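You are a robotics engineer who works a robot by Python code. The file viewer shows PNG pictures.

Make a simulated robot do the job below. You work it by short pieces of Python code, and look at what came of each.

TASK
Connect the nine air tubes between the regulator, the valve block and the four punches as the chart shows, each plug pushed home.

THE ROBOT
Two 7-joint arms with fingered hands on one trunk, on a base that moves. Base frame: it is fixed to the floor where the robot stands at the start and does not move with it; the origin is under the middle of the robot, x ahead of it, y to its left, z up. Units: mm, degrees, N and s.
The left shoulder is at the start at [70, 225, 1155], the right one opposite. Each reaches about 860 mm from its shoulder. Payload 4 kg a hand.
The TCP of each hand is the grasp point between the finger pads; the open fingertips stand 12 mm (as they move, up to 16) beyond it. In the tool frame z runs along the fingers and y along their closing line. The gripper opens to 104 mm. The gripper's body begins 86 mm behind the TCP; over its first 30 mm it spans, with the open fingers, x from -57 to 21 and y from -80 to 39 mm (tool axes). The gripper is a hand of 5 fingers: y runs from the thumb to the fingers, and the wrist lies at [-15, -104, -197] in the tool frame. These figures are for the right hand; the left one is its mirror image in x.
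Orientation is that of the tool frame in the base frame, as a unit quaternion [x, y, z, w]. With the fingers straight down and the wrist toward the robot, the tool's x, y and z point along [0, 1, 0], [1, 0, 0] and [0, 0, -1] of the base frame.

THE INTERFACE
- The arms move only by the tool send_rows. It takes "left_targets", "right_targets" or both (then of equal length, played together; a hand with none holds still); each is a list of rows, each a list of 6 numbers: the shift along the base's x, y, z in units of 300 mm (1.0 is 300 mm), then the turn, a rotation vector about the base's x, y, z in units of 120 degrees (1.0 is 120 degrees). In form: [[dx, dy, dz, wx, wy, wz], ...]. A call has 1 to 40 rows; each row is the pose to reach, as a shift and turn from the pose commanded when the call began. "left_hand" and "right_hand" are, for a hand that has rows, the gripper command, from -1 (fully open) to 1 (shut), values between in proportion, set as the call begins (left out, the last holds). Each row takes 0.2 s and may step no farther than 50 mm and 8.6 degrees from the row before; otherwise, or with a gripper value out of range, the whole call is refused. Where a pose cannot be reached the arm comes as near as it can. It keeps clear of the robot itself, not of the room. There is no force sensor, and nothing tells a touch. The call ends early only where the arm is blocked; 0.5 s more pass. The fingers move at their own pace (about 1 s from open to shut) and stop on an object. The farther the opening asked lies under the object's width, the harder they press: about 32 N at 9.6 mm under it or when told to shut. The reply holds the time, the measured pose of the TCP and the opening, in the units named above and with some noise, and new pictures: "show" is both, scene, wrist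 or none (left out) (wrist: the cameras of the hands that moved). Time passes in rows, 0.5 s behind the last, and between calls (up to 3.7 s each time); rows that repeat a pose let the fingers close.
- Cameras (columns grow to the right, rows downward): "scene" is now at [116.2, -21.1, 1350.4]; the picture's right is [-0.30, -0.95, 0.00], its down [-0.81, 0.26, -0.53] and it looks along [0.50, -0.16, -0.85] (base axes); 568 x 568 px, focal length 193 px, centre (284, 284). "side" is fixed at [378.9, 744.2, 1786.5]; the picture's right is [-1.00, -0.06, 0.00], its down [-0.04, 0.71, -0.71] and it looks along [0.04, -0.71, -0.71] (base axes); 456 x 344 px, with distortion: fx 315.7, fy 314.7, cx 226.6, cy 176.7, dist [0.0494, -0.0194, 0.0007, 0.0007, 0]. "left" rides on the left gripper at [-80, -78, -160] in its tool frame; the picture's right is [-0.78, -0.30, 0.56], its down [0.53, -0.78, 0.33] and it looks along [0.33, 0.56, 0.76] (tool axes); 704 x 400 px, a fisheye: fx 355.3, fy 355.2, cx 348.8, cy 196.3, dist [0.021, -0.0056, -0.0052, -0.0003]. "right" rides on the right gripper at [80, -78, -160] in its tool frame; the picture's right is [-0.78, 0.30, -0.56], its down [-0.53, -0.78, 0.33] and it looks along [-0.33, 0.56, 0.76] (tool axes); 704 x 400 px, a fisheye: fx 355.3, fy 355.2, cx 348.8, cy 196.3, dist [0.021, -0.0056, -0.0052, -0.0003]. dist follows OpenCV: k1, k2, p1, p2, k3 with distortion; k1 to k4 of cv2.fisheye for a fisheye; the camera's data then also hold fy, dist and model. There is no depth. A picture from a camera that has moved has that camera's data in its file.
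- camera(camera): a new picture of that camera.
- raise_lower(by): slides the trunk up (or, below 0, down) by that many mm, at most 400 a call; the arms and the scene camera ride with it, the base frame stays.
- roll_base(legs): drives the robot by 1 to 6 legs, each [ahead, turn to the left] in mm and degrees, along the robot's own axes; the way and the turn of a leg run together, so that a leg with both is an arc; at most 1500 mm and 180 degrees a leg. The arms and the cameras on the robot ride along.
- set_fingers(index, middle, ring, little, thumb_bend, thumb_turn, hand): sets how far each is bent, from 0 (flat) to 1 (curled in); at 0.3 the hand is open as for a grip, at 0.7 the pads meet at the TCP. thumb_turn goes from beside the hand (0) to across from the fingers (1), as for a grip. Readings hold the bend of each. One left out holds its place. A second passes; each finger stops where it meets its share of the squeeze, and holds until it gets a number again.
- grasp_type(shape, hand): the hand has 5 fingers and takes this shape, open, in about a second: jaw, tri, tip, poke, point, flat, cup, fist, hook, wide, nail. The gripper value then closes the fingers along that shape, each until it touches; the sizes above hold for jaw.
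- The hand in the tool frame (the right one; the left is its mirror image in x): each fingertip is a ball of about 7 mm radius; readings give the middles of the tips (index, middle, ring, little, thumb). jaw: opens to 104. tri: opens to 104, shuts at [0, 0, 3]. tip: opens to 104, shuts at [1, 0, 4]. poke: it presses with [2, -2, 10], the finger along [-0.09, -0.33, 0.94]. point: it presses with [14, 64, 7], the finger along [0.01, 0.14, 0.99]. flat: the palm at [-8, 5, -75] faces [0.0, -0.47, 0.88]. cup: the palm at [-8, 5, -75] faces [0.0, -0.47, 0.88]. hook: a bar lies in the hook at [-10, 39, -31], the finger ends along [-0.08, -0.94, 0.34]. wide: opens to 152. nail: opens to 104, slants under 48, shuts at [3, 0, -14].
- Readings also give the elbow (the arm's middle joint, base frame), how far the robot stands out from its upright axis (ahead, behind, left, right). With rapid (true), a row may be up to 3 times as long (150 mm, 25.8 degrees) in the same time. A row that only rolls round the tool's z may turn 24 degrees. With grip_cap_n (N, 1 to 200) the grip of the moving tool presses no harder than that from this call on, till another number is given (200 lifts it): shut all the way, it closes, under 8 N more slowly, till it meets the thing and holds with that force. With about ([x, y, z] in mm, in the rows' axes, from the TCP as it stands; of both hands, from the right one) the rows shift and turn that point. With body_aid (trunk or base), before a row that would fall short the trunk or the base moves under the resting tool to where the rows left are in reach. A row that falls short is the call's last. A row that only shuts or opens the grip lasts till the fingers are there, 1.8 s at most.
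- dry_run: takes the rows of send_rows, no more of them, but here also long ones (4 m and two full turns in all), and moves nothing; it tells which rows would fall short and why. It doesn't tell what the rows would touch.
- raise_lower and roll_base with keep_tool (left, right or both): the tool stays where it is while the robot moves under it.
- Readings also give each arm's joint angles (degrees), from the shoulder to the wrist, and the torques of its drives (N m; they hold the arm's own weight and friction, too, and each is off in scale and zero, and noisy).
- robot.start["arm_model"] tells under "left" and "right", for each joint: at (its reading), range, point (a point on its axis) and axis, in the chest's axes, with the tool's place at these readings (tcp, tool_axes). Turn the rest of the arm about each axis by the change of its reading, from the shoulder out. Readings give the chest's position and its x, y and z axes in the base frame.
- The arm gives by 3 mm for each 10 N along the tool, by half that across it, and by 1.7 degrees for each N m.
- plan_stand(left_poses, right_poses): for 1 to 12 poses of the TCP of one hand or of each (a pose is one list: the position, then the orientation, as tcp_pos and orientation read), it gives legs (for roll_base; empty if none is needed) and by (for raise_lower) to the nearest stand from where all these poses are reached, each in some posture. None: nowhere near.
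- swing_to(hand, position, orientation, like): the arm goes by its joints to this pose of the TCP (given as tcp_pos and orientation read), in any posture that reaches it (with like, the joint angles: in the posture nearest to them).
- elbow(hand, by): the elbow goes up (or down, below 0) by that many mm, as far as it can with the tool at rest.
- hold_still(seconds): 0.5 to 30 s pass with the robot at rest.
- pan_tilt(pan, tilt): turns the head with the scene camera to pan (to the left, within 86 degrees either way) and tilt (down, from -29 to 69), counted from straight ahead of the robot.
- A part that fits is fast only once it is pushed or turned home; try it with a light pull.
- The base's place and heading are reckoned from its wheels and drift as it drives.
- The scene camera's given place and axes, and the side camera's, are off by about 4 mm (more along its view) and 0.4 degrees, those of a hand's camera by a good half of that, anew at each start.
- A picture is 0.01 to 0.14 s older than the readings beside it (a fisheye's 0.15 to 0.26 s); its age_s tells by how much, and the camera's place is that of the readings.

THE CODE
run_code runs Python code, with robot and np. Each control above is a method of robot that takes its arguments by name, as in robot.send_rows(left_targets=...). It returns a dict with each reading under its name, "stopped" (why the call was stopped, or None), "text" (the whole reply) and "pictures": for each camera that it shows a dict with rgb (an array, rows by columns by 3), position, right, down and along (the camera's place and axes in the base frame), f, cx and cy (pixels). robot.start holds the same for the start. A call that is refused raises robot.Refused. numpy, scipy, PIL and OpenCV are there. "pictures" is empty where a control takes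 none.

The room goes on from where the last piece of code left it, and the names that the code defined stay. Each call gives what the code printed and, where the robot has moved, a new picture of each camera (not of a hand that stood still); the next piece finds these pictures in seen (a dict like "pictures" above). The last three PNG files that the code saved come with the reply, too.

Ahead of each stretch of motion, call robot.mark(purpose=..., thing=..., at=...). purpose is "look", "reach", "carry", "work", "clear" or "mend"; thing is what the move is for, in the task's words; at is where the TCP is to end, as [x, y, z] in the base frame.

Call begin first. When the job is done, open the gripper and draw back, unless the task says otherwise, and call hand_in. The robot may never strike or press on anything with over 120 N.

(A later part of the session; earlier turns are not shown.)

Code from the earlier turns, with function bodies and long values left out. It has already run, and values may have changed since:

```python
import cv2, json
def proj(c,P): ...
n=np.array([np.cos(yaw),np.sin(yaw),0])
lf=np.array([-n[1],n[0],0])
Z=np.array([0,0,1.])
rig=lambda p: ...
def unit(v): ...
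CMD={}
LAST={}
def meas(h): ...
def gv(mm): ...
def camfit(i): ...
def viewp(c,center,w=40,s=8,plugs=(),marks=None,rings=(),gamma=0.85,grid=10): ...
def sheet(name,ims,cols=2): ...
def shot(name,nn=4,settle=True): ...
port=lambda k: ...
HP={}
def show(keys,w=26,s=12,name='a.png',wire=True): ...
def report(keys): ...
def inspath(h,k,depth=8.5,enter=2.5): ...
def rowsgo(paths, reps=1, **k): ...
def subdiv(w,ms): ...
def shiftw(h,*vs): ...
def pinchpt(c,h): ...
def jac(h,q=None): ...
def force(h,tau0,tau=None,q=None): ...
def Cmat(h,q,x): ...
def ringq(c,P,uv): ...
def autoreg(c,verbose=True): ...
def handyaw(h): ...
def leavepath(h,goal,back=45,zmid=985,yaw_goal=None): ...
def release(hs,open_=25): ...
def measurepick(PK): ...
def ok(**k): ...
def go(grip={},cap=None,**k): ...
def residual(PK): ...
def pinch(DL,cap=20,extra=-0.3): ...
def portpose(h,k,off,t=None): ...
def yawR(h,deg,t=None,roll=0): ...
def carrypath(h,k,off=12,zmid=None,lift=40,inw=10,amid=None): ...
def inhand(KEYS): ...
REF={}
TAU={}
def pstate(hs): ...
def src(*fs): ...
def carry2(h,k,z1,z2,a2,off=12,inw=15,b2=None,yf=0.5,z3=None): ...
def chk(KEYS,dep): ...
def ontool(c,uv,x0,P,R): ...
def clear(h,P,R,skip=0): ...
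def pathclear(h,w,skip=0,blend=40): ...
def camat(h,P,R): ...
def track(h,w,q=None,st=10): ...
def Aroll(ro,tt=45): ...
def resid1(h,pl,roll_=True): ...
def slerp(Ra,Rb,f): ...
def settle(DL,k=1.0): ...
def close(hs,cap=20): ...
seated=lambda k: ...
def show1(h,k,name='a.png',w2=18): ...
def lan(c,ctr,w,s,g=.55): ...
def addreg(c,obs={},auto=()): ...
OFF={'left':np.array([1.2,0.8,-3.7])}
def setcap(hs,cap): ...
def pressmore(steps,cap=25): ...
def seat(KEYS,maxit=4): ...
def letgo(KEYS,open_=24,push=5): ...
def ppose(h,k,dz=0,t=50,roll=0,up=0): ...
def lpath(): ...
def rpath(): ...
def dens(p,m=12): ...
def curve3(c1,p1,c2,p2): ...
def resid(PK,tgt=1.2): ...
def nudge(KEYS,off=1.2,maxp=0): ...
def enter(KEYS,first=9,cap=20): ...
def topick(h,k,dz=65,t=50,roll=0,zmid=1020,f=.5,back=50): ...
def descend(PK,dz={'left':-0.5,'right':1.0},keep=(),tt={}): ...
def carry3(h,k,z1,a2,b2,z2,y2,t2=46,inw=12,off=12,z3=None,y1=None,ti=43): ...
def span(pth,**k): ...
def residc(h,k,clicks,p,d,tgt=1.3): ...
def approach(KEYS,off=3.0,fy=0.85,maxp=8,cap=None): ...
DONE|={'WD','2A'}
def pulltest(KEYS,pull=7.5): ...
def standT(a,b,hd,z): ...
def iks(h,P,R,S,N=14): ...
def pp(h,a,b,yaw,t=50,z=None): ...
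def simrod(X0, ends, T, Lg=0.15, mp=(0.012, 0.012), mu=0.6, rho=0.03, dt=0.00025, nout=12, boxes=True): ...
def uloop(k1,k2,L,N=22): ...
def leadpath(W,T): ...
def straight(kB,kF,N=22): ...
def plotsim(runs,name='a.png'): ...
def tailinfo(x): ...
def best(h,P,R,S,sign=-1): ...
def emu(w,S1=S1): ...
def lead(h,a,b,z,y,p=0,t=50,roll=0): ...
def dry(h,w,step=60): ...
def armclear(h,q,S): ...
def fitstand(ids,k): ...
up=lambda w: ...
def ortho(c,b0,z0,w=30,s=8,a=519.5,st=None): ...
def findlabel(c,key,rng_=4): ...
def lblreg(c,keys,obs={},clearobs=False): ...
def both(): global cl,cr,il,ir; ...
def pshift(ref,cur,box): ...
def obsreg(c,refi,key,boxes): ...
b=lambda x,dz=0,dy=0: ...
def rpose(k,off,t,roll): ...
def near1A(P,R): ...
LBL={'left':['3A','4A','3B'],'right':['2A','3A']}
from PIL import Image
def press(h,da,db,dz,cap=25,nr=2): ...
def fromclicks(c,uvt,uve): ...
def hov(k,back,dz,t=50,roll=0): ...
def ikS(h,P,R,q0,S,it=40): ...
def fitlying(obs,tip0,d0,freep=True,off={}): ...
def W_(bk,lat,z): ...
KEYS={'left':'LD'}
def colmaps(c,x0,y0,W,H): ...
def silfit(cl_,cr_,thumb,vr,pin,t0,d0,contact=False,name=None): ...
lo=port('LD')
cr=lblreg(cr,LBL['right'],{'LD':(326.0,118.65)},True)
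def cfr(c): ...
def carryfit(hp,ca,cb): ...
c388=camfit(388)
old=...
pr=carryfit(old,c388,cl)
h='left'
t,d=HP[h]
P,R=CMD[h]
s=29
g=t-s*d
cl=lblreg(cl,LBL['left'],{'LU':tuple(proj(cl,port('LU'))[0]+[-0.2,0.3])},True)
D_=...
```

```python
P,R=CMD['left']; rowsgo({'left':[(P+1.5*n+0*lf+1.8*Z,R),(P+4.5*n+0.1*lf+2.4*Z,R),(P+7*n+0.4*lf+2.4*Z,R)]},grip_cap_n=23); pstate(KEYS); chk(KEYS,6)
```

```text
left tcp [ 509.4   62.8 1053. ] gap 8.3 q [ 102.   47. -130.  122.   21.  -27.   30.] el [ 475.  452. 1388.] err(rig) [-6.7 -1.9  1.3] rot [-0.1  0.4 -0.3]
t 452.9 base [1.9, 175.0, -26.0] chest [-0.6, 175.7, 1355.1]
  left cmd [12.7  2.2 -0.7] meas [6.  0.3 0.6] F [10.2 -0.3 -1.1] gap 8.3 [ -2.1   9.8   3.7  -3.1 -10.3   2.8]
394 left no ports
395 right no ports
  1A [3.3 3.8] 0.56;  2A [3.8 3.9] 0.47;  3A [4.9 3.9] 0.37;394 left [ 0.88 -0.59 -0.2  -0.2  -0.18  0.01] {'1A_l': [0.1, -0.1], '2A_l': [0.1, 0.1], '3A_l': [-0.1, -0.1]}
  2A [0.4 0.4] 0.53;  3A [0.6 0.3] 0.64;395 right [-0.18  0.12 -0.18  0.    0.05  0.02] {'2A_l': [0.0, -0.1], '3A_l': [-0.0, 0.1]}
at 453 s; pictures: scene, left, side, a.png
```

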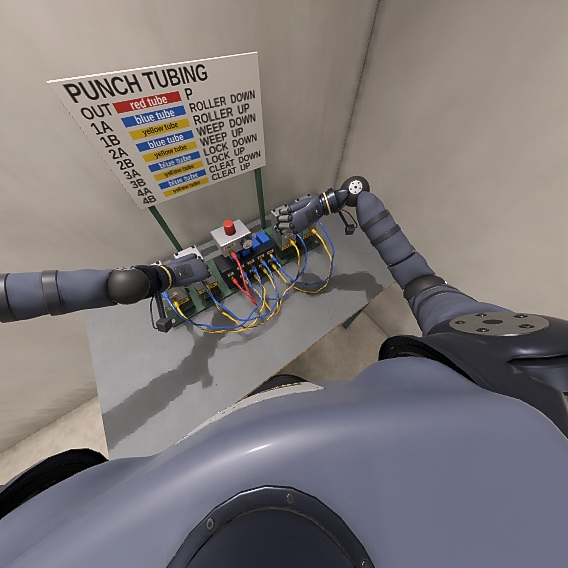

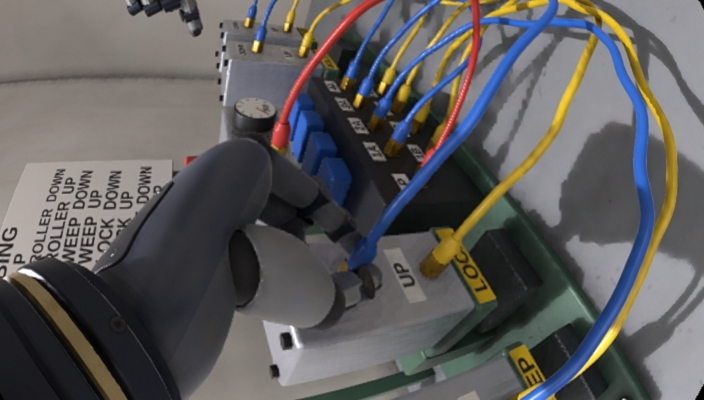

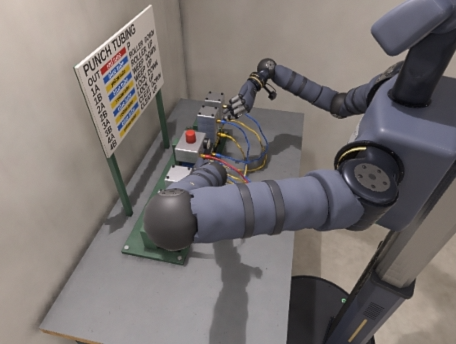

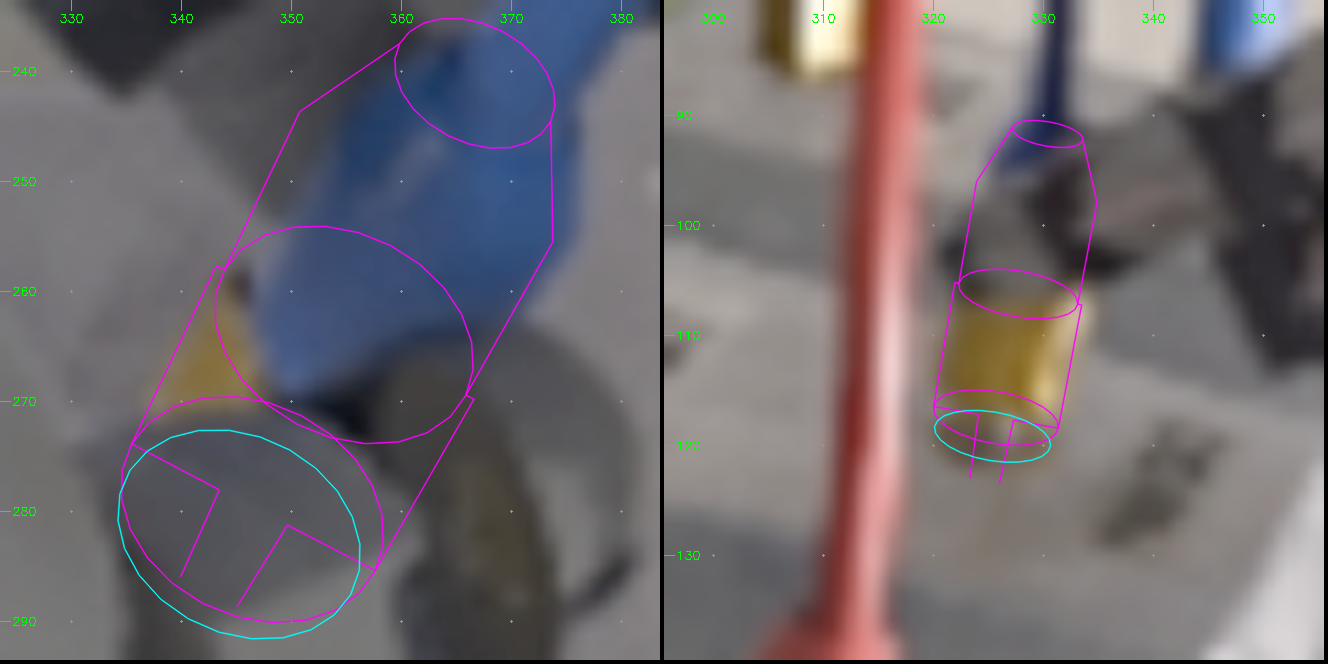

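```python
press('left',6.5,0.9,-0.4,cap=25); chk(KEYS,8.5)
```

```text
left tcp [ 514.6   63.5 1053.3] gap 8.5 q [ 102.   47. -131.  120.   22.  -26.   29.] el [ 473.  452. 1391.] err(rig) [-8.2 -1.3  2. ] rot [-0.2  0.5 -0.6]
t 453.8 base [1.9, 175.0, -26.0] chest [-0.7, 175.7, 1355.2]
  left cmd [19.2  3.1 -1.1] meas [11.   1.8  0.9] F [13.4  1.5 -0.8] gap 8.5 [ -2.1   9.8   3.7  -3.1 -10.3   2.8]
396 left no ports
397 right no ports
  1A [3.9 2.2] 0.53;  2A [4.1 2.4] 0.44;  3A [4.7 2.4] 0.38;396 left [ 0.11 -1.05  0.07 -0.16 -0.07 -0.01] {'1A_l': [-0.2, -0.2], '2A_l': [0.1, 0.1], '3A_l': [0.1, 0.1]}
  2A [-0.2  0.4] 0.55;  3A [-0.2  0.6] 0.64;397 right [-0.12 -0.11 -0.08 -0.01  0.03 -0.02] {'2A_l': [0.0, 0.0], '3A_l': [-0.1, -0.0]}
at 454 s; pictures: scene, left, side, a.png
```

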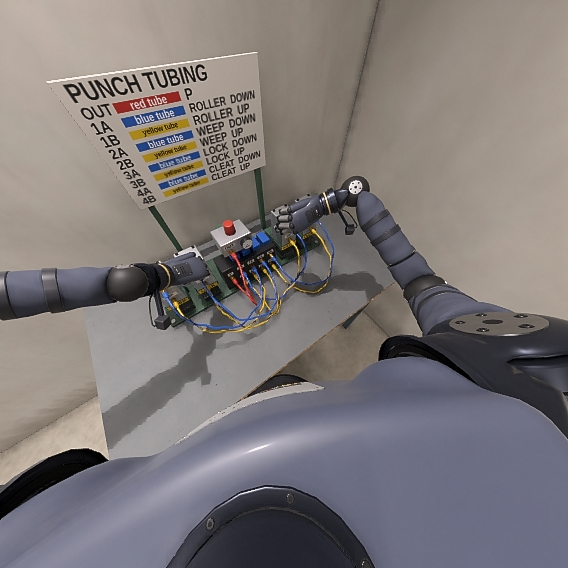

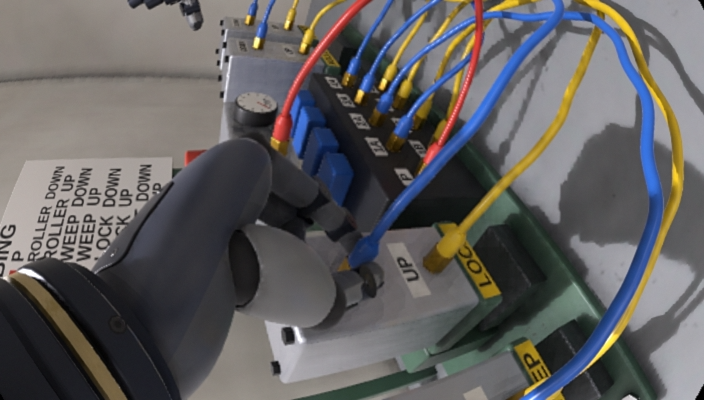

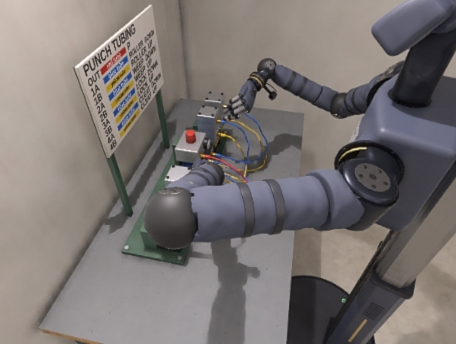

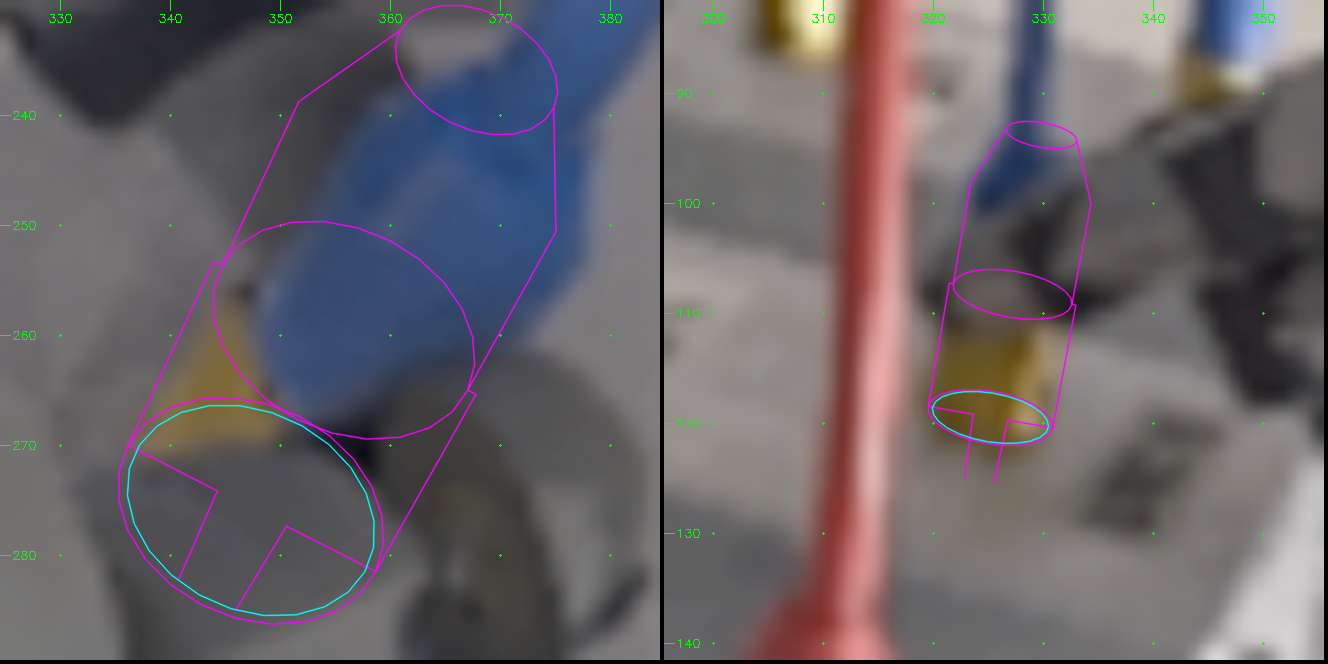

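```python
cr_a=cr; press('left',3.5,-1.2,0.2,cap=25); chk(KEYS,8.5)
sheet('b.png',[lan(cr_a,lo-6*n,18,18,.8),lan(cr,lo-6*n,18,18,.8)],2)
```

```text
left tcp [ 513.5   61.8 1053.7] gap 9.9 q [ 102.   46. -131.  120.   22.  -25.   29.] el [ 475.  449. 1390.] err(rig) [-12.5  -2.    2.2] rot [-0.1  0.6 -0.5]
t 454.7 base [1.9, 175.0, -26.0] chest [-2.0, 176.4, 1354.0]
  left cmd [22.7  1.9 -0.9] meas [10.2 -0.1  1.3] F [16.5  1.5  0.1] gap 9.9 [-0.6  9.5  3.  -4.  -9.9  1.7]
398 left no ports
399 right no ports
  1A [ 0.2 -0.4] 0.51;  2A [ 0.5 -0.4] 0.44;  3A [-0.4 -0.3] 0.35;398 left [-0.27 -0.18  0.16  0.    0.02 -0.01] {'1A_l': [-0.1, -0.0], '2A_l': [-0.2, -0.2], '3A_l': [0.2, 0.2]}
  2A [-0.7  0.6] 0.53;  3A [0.1 0.3] 0.64;399 right [-0.03 -0.02 -0.22 -0.04  0.01 -0.  ] {'2A_l': [0.1, -0.2], '3A_l': [-0.1, 0.2]}
at 455 s; pictures: scene, side, a.png, b.png
```

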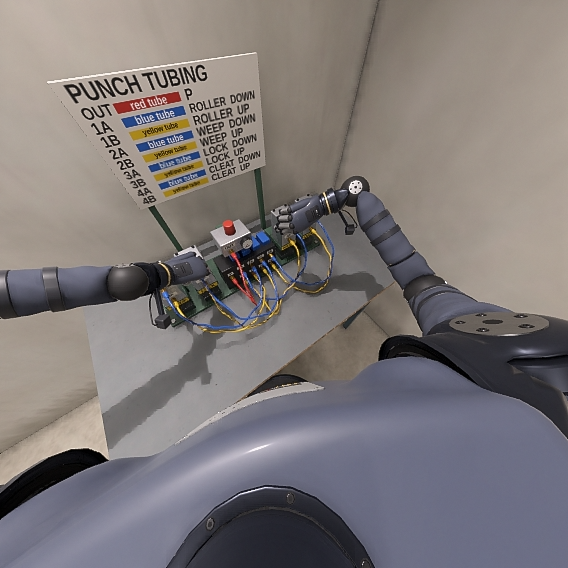

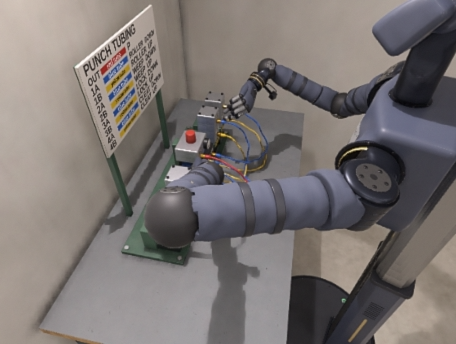

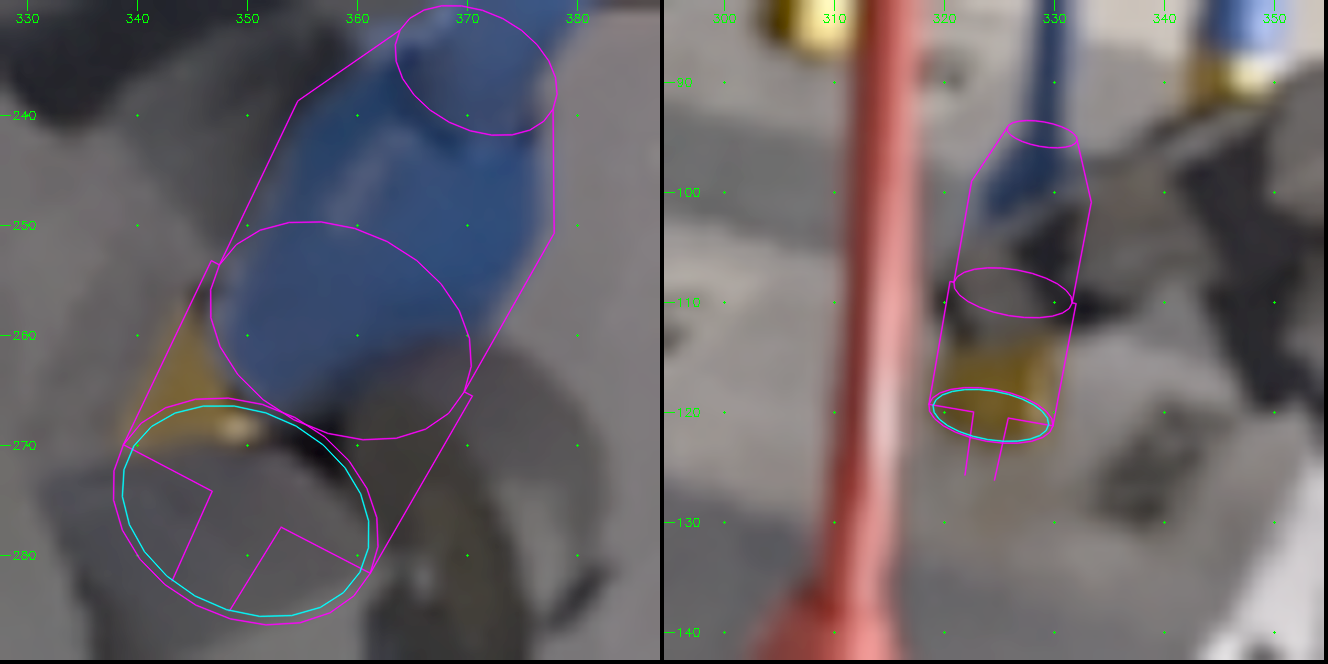

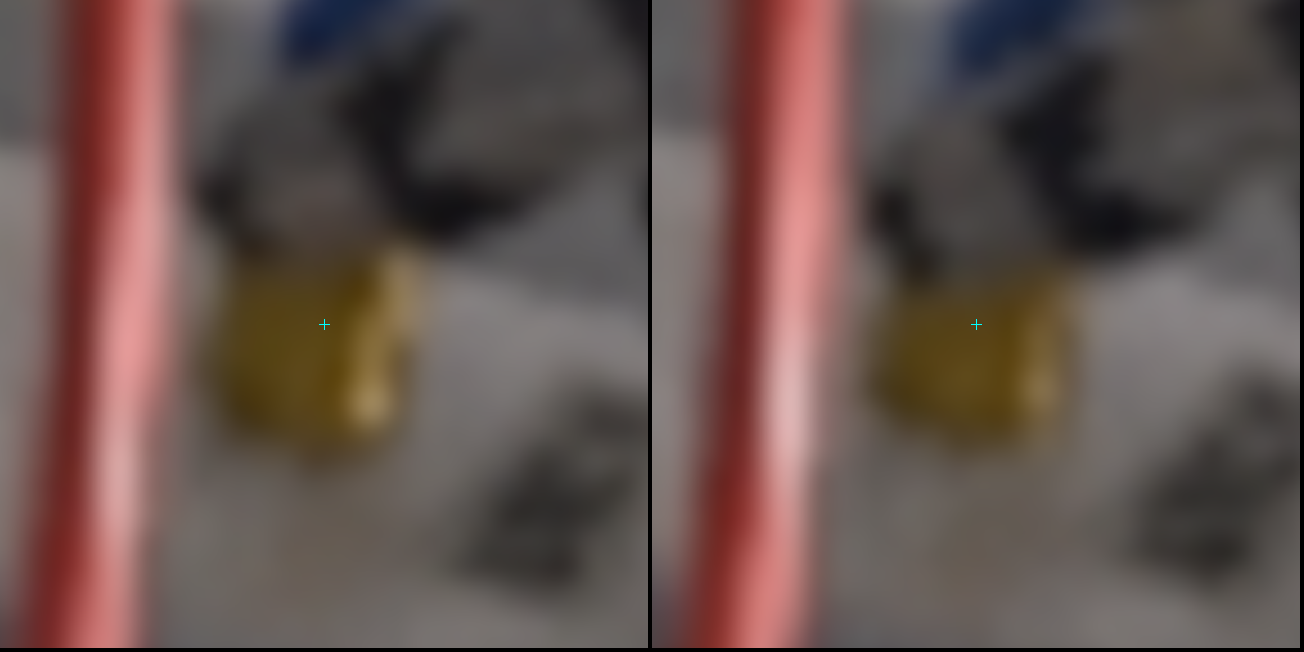

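```python
DONE.add('LD'); OFF['left']=np.array([0,0.4,-1.0]); cr_a=cr; pulltest(KEYS,7.5); chk(KEYS,8.5)
sheet('b.png',[lan(cr_a,lo-6*n,18,18,.8),lan(cr,lo-6*n,18,18,.8)],2)
```

```text
left tcp [ 510.1   61.6 1051.5] gap 6.6 q [ 102.   47. -131.  122.   19.  -29.   32.] el [ 473.  450. 1390.] err(rig) [ 4.2 -0.9  0.1] rot [-0.   0.   0.1]
t 456.2 base [2.1, 174.9, -26.0] chest [2.2, 175.4, 1352.8]
  left cmd [ 2.7  0.2 -1. ] meas [ 6.8 -0.8 -0.9] F [-2.2 -0.1 -0.5] gap 6.6 [ -1.4  10.6   4.3   3.1 -12.    2.4]
400 left no ports
401 right no ports
  1A [1.2 2.3] 0.57;  2A [0.9 2.4] 0.44;  3A [1.8 2.6] 0.39;400 left [ 0.57 -0.21 -0.01 -0.05 -0.17 -0.03] {'1A_l': [-0.1, -0.1], '2A_l': [0.1, 0.2], '3A_l': [-0.0, -0.1]}
  2A [ 0.1 -0.1] 0.52;  3A [ 0.2 -0.3] 0.63;401 right [ 0.04  0.09 -0.    0.   -0.    0.02] {'2A_l': [-0.0, -0.1], '3A_l': [0.0, 0.1]}
at 456 s; pictures: scene, right, left, side, a.png, b.png
```

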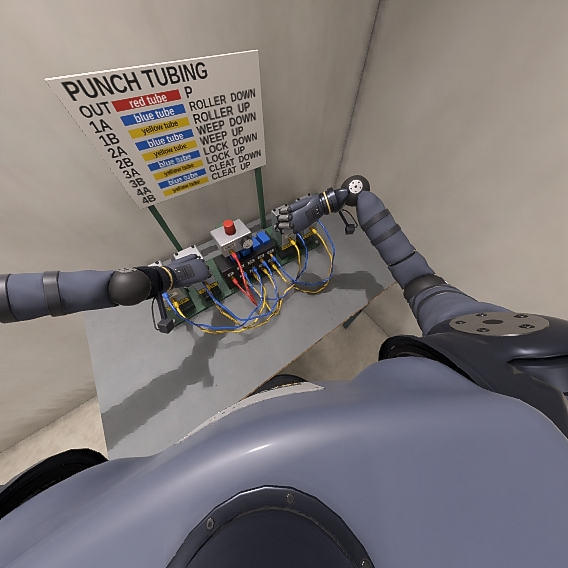

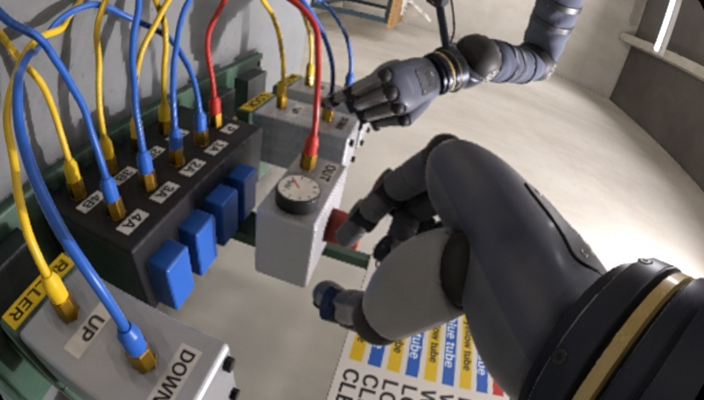

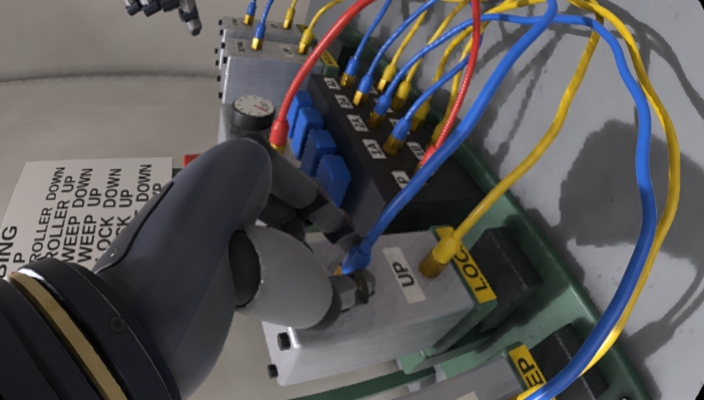

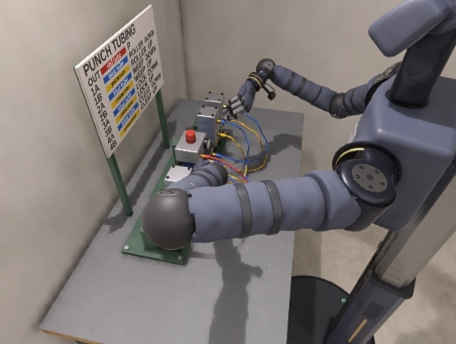

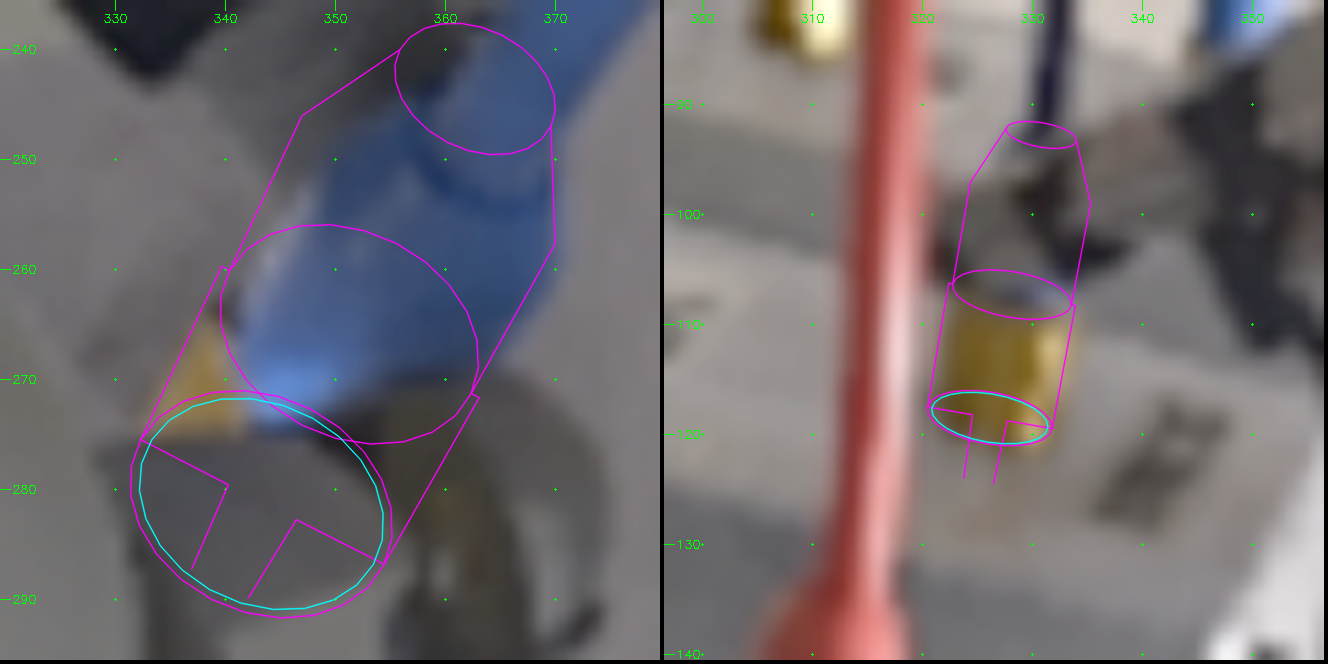

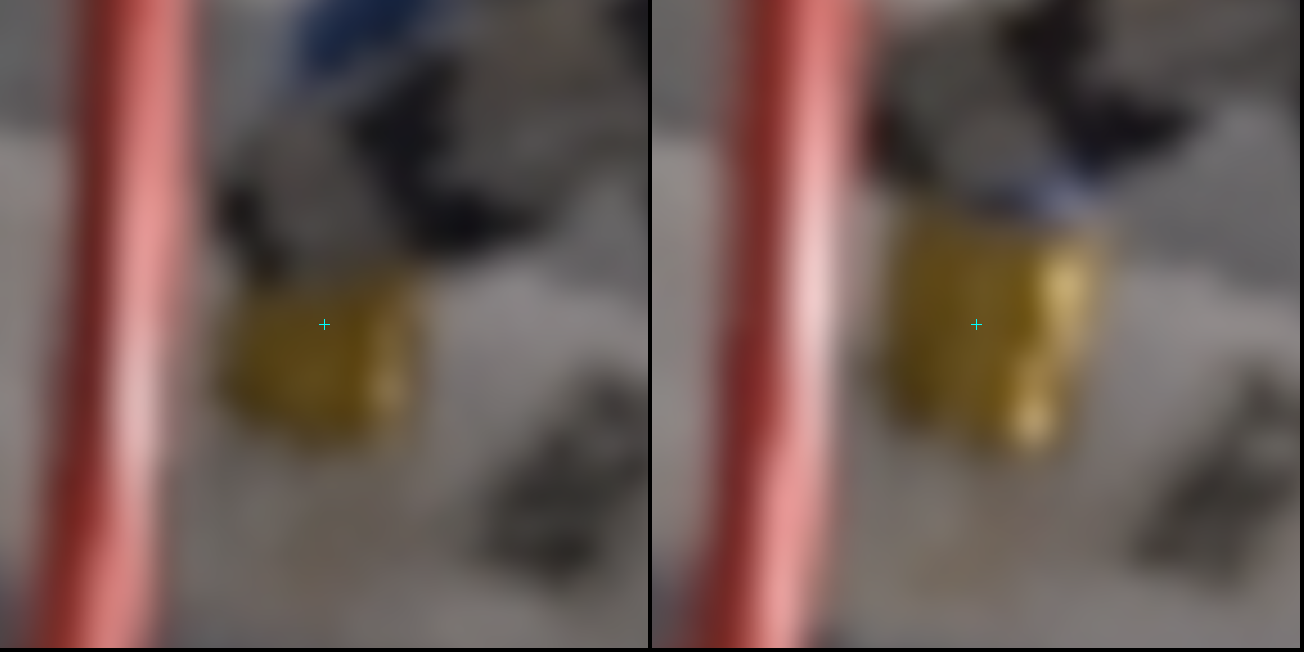

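```python
h='left'; R=CMD[h][1]; r0=REF[h]; Pn=r0+7*n-0.6*lf-1.0*Z; save=CMD[h]; CMD[h]=(Pn,R)
for fin in [(410,235,1150,-20,0),(400,235,1140,-25,0),(400,215,1150,-15,0)]:
    w=[(Pn-16*n+20*Z,R),lead(h,440,170,1115,-15,0,42,0),lead(h,*fin,50,0)]
    print(fin,ok(step=30,left=w),pathclear(h,w),track(h,w)[-1].round())
CMD[h]=save
```

```text
(410, 235, 1150, -20, 0) (False, 'left hand would fall short: row 6, 7, 8 (row 6: joint 4 at its end (1 is at the shoulder); short by 19.0 mm and 2.0 degrees; the last pose is in reach with the trunk moved by -200.0 mm; with body_aid the robot looks for a place from which the rows are in reach)') ((11.6, 'LOCK', (0, -20, 3)), 0.0) [ 56.  89. -74. 144.  45. -26. -29.  58.   0.]
(400, 235, 1140, -25, 0) (False, 'left hand would fall short: row 6, 7, 8 (row 6: joint 4 at its end (1 is at the shoulder); short by 18.0 mm and 3.0 degrees; the last pose is in reach with the trunk moved by -200.0 mm; with body_aid the robot looks for a place from which the rows are in reach)') ((11.6, 'LOCK', (0, -20, 3)), 0.0) [ 55.  90. -76. 144.  53. -22. -41.  43.   0.]
(400, 215, 1150, -15, 0) (False, 'left hand would fall short: row 6, 7, 8 (row 6: joint 4 at its end (1 is at the shoulder); short by 20.0 mm and 2.0 degrees; the last pose is in reach with the trunk moved by -250.0 mm; with body_aid the robot looks for a place from which the rows are in reach)') ((11.6, 'LOCK', (0, -20, 3)), 0.0) [ 54.  83. -73. 144.  30. -38. -12. 104.   0.]
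at 456 s; pictures: scene, side
```

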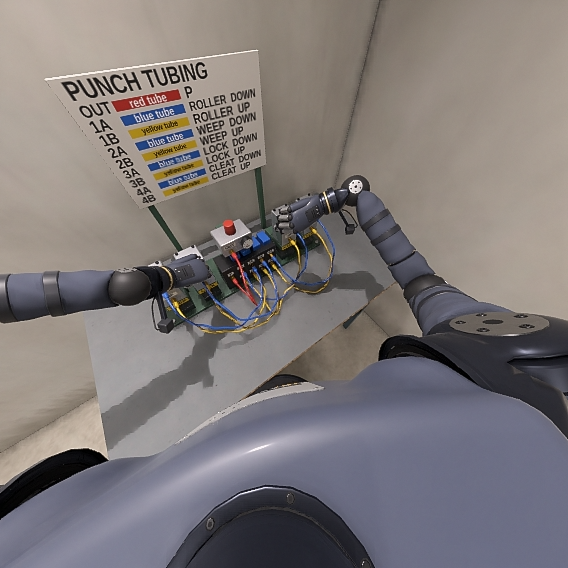

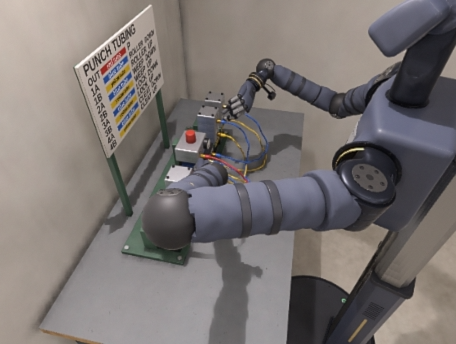

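```python
h='left'; save=CMD[h]; CMD[h]=(Pn,R)
for fin,t_ in [((420,215,1135,-42,0),60),((400,230,1130,-50,0),62),((410,200,1140,-45,0),60)]:
    w=[(Pn-16*n+20*Z,R),lead(h,450,160,1105,-24,0,47,0),lead(h,*fin,t_,0)]
    print(fin,ok(step=30,left=w),pathclear(h,w),clear(h,*w[-1]),track(h,w)[-1].round())
CMD[h]=save
```

```text
(420, 215, 1135, -42, 0) (True, 'every row is in reach') ((11.6, 'LOCK', (0, -20, 3)), 0.0) (85.6, 'WEEP', (0, -20, 3)) [  43.   87.  -67.  136.  124.  -16. -129.    0.    8.]
(400, 230, 1130, -50, 0) (True, 'every row is in reach') ((11.6, 'LOCK', (0, -20, 3)), 0.0) (100.8, 'WEEP', (0, -20, 3)) [  27.   90.  -53.  134.  148.  -24. -158.    0.   10.]
(410, 200, 1140, -45, 0) (True, 'every row is in reach') ((11.6, 'LOCK', (0, -20, 3)), 0.0) (96.1, 'WEEP', (0, -20, 3)) [  44.   84.  -66.  136.  117.  -18. -120.    0.    8.]
at 456 s; pictures: scene, side
```

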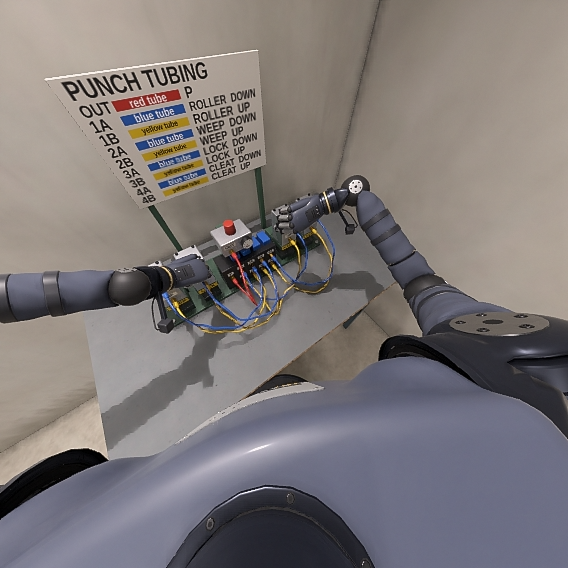

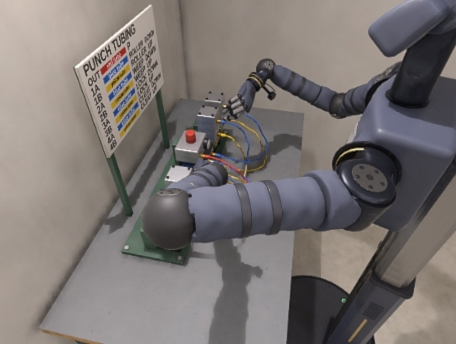

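```python
h='left'; w=[(Pn-16*n+20*Z,R),lead(h,450,160,1105,-24,0,47,0),lead(h,410,200,1140,-45,0,60,0)]
robot.mark(purpose='clear',thing='blue tube plug in LOCK DOWN',at=w[-1][0].round().tolist())
rowsgo({h:[(Pn,R)]})
rowsgo({h:[(Pn,R)]},left_hand=gv(24))
go(step=30,blend=25,grip={'left':-1},left=w)
LBL['left']=[]; both()
Image.fromarray(cl['rgb']).resize((1408,800),Image.LANCZOS).save('b.png'); Image.fromarray(cr['rgb']).resize((1408,800),Image.LANCZOS).save('c.png')
```

```text
left tcp [ 508.7   61.8 1050.4] gap 9.0 q [ 102.   46. -131.  122.   19.  -28.   31.] el [ 476.  449. 1392.] err(rig) [-1.6 -0.2 -1. ] rot [-0.1  0.  -0.1]
t 456.9 base [1.9, 175.0, -26.0] chest [2.0, 177.2, 1352.2]
left tcp [ 509.    61.4 1050.7] gap 24.3 q [ 102.   46. -131.  122.   19.  -28.   31.] el [ 476.  449. 1392.] err(rig) [-1.2 -0.5 -0.7] rot [-0.1 -0.1 -0. ]
t 458.4 base [2.0, 175.0, -26.0] chest [2.2, 177.0, 1352.2]
left tcp [ 433.   137.2 1144.9] gap 100.9 q [  -6.   65.   -6.  136.   99.  -40. -109.] el [ 296.  614. 1213.] err(rig) [-0.4 -0.8  3.2] rot [-0.2  0.1  0.3]
t 463.6 base [2.0, 175.0, -26.0] chest [1.0, 175.1, 1355.1]
402 left no ports
403 right no ports
  2A [1.2 0.7] 0.56;  3A [1.1 0.9] 0.63;403 right [-0.47  0.14 -0.28  0.04  0.12  0.01] {'2A_l': [0.1, 0.0], '3A_l': [-0.1, -0.0]}
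at 464 s; pictures: scene, left, side, b.png, c.png
```

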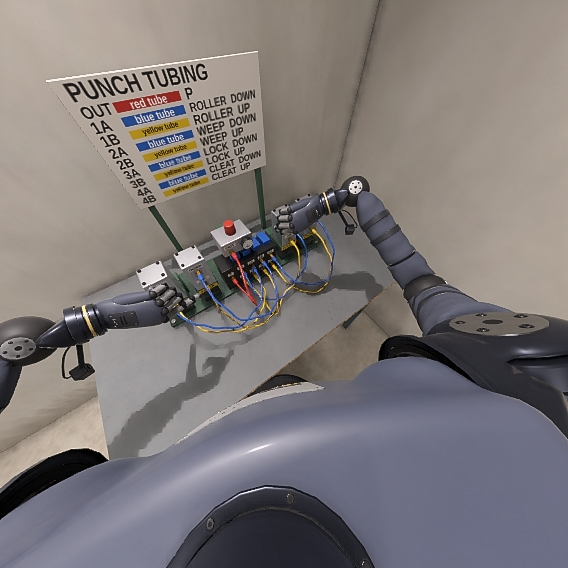

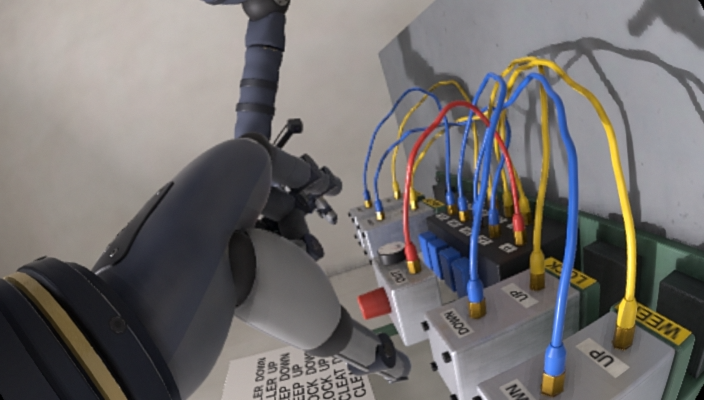

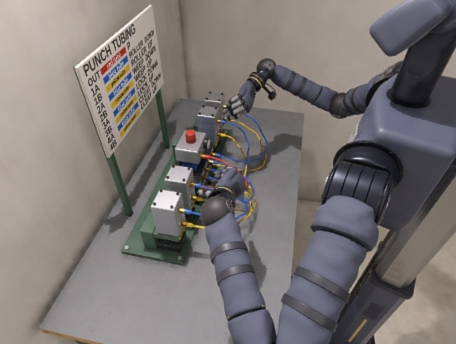

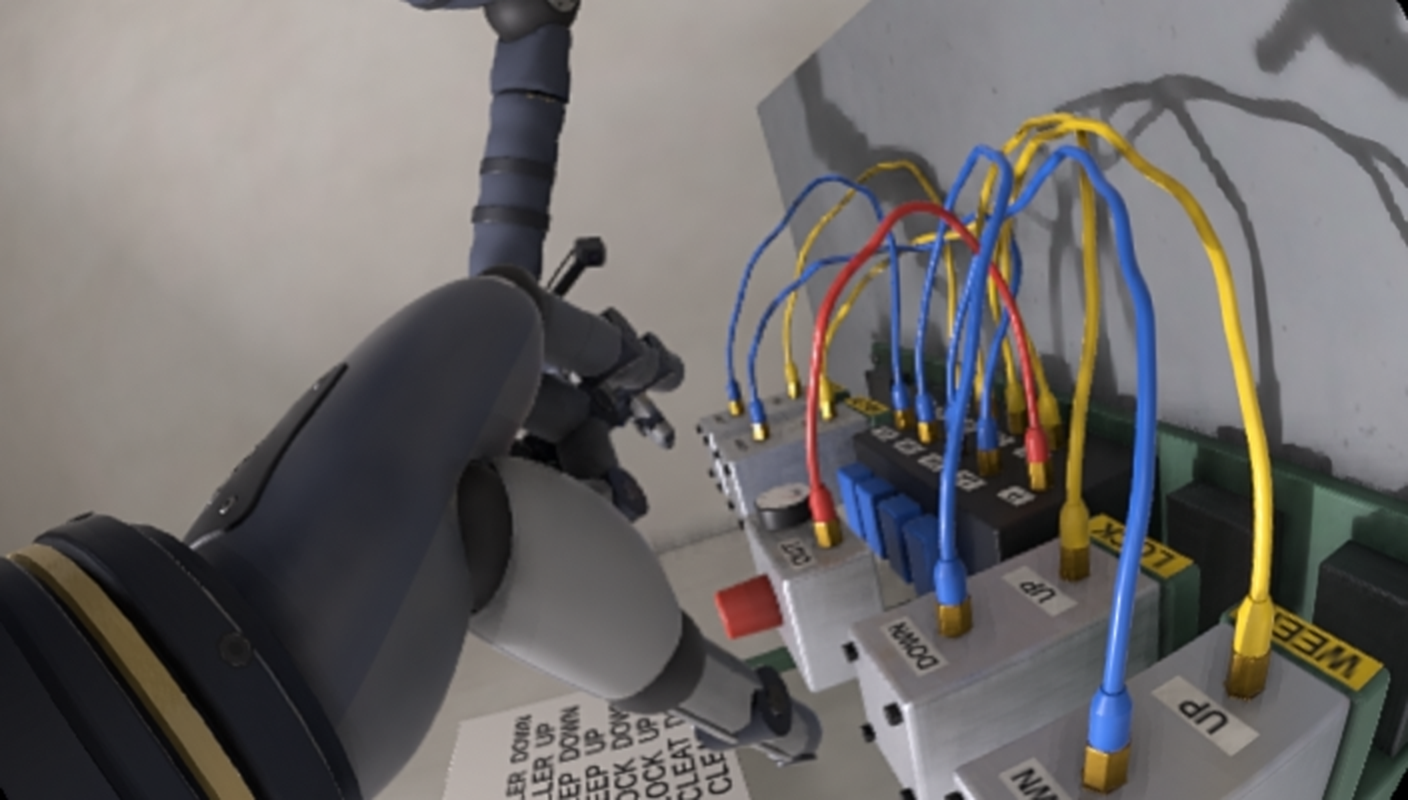

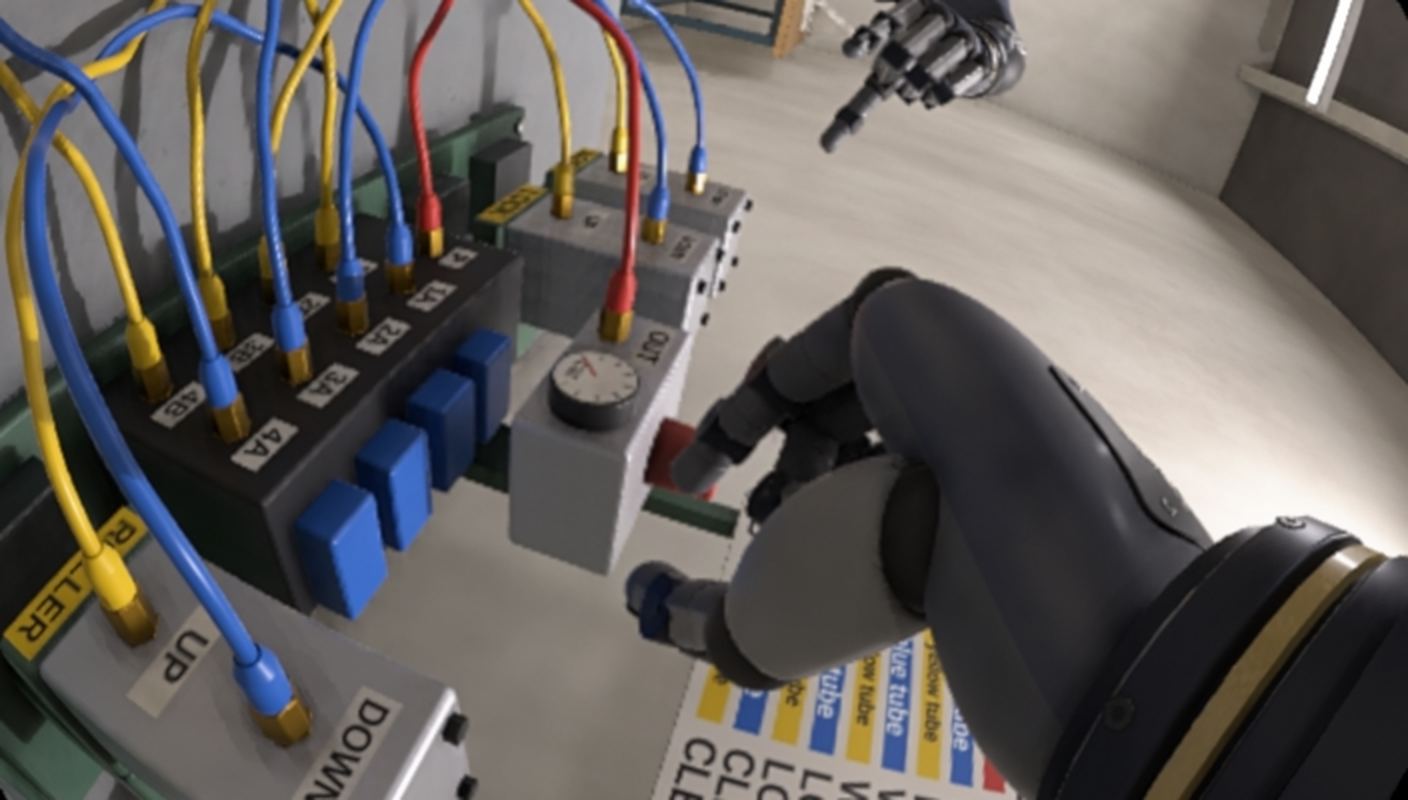

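```python
cl=shot('left',10); cr=shot('right',10); cr=lblreg(cr,['2A','3A','4A'],{},True)
def tile(c,k,px=330,mm=30,g=.65):
    ctr=port(k)-14*n; sc=np.linalg.norm(proj(c,ctr+5*Z)[0]-proj(c,ctr-5*Z)[0])/10; w=max(8,int(round(mm*sc))); u,v=proj(c,ctr)[0]; s=px/(2*w)
    M=np.array([[s,0,(w-u)*s],[0,s,(w-v)*s]]); im=cv2.warpAffine(c['rgb'].astype(np.float32),M,(px,px),flags=cv2.INTER_LANCZOS4); im=np.ascontiguousarray((255*(np.clip(im,0,255)/255)**g).astype(np.uint8))
    cv2.putText(im,k+' '+c['name'],(5,20),0,.6,(0,255,0),2); return im
print(sorted(DONE),len(DONE))
sheet('a.png',[tile(cl,k) for k in ('WD','WU','LD','LU','OUT','P','1A','1B','RD','RU','CD','CU')],4)
sheet('b.png',[tile(cr,k) for k in ('RD','RU','4A','4B','3A','3B','2A','2B','1A','1B','P','OUT','LD','LU','WD','WU')],4)
```

```text
2A [1.2 0.7] 0.56;  3A [1.1 0.9] 0.63;  4A [1.3 0.8] 0.78;405 right [-0.42  0.23 -0.67  0.03  0.12  0.  ] {'2A_l': [0.1, -0.0], '3A_l': [-0.0, -0.1], '4A_l': [-0.2, 0.1]}
['1A', '1B', '2A', '2B', '3A', '3B', '4A', '4B', 'CD', 'CU', 'LD', 'LU', 'OUT', 'P', 'RD', 'RU', 'WD', 'WU'] 18
at 464 s; pictures: a.png, b.png
```

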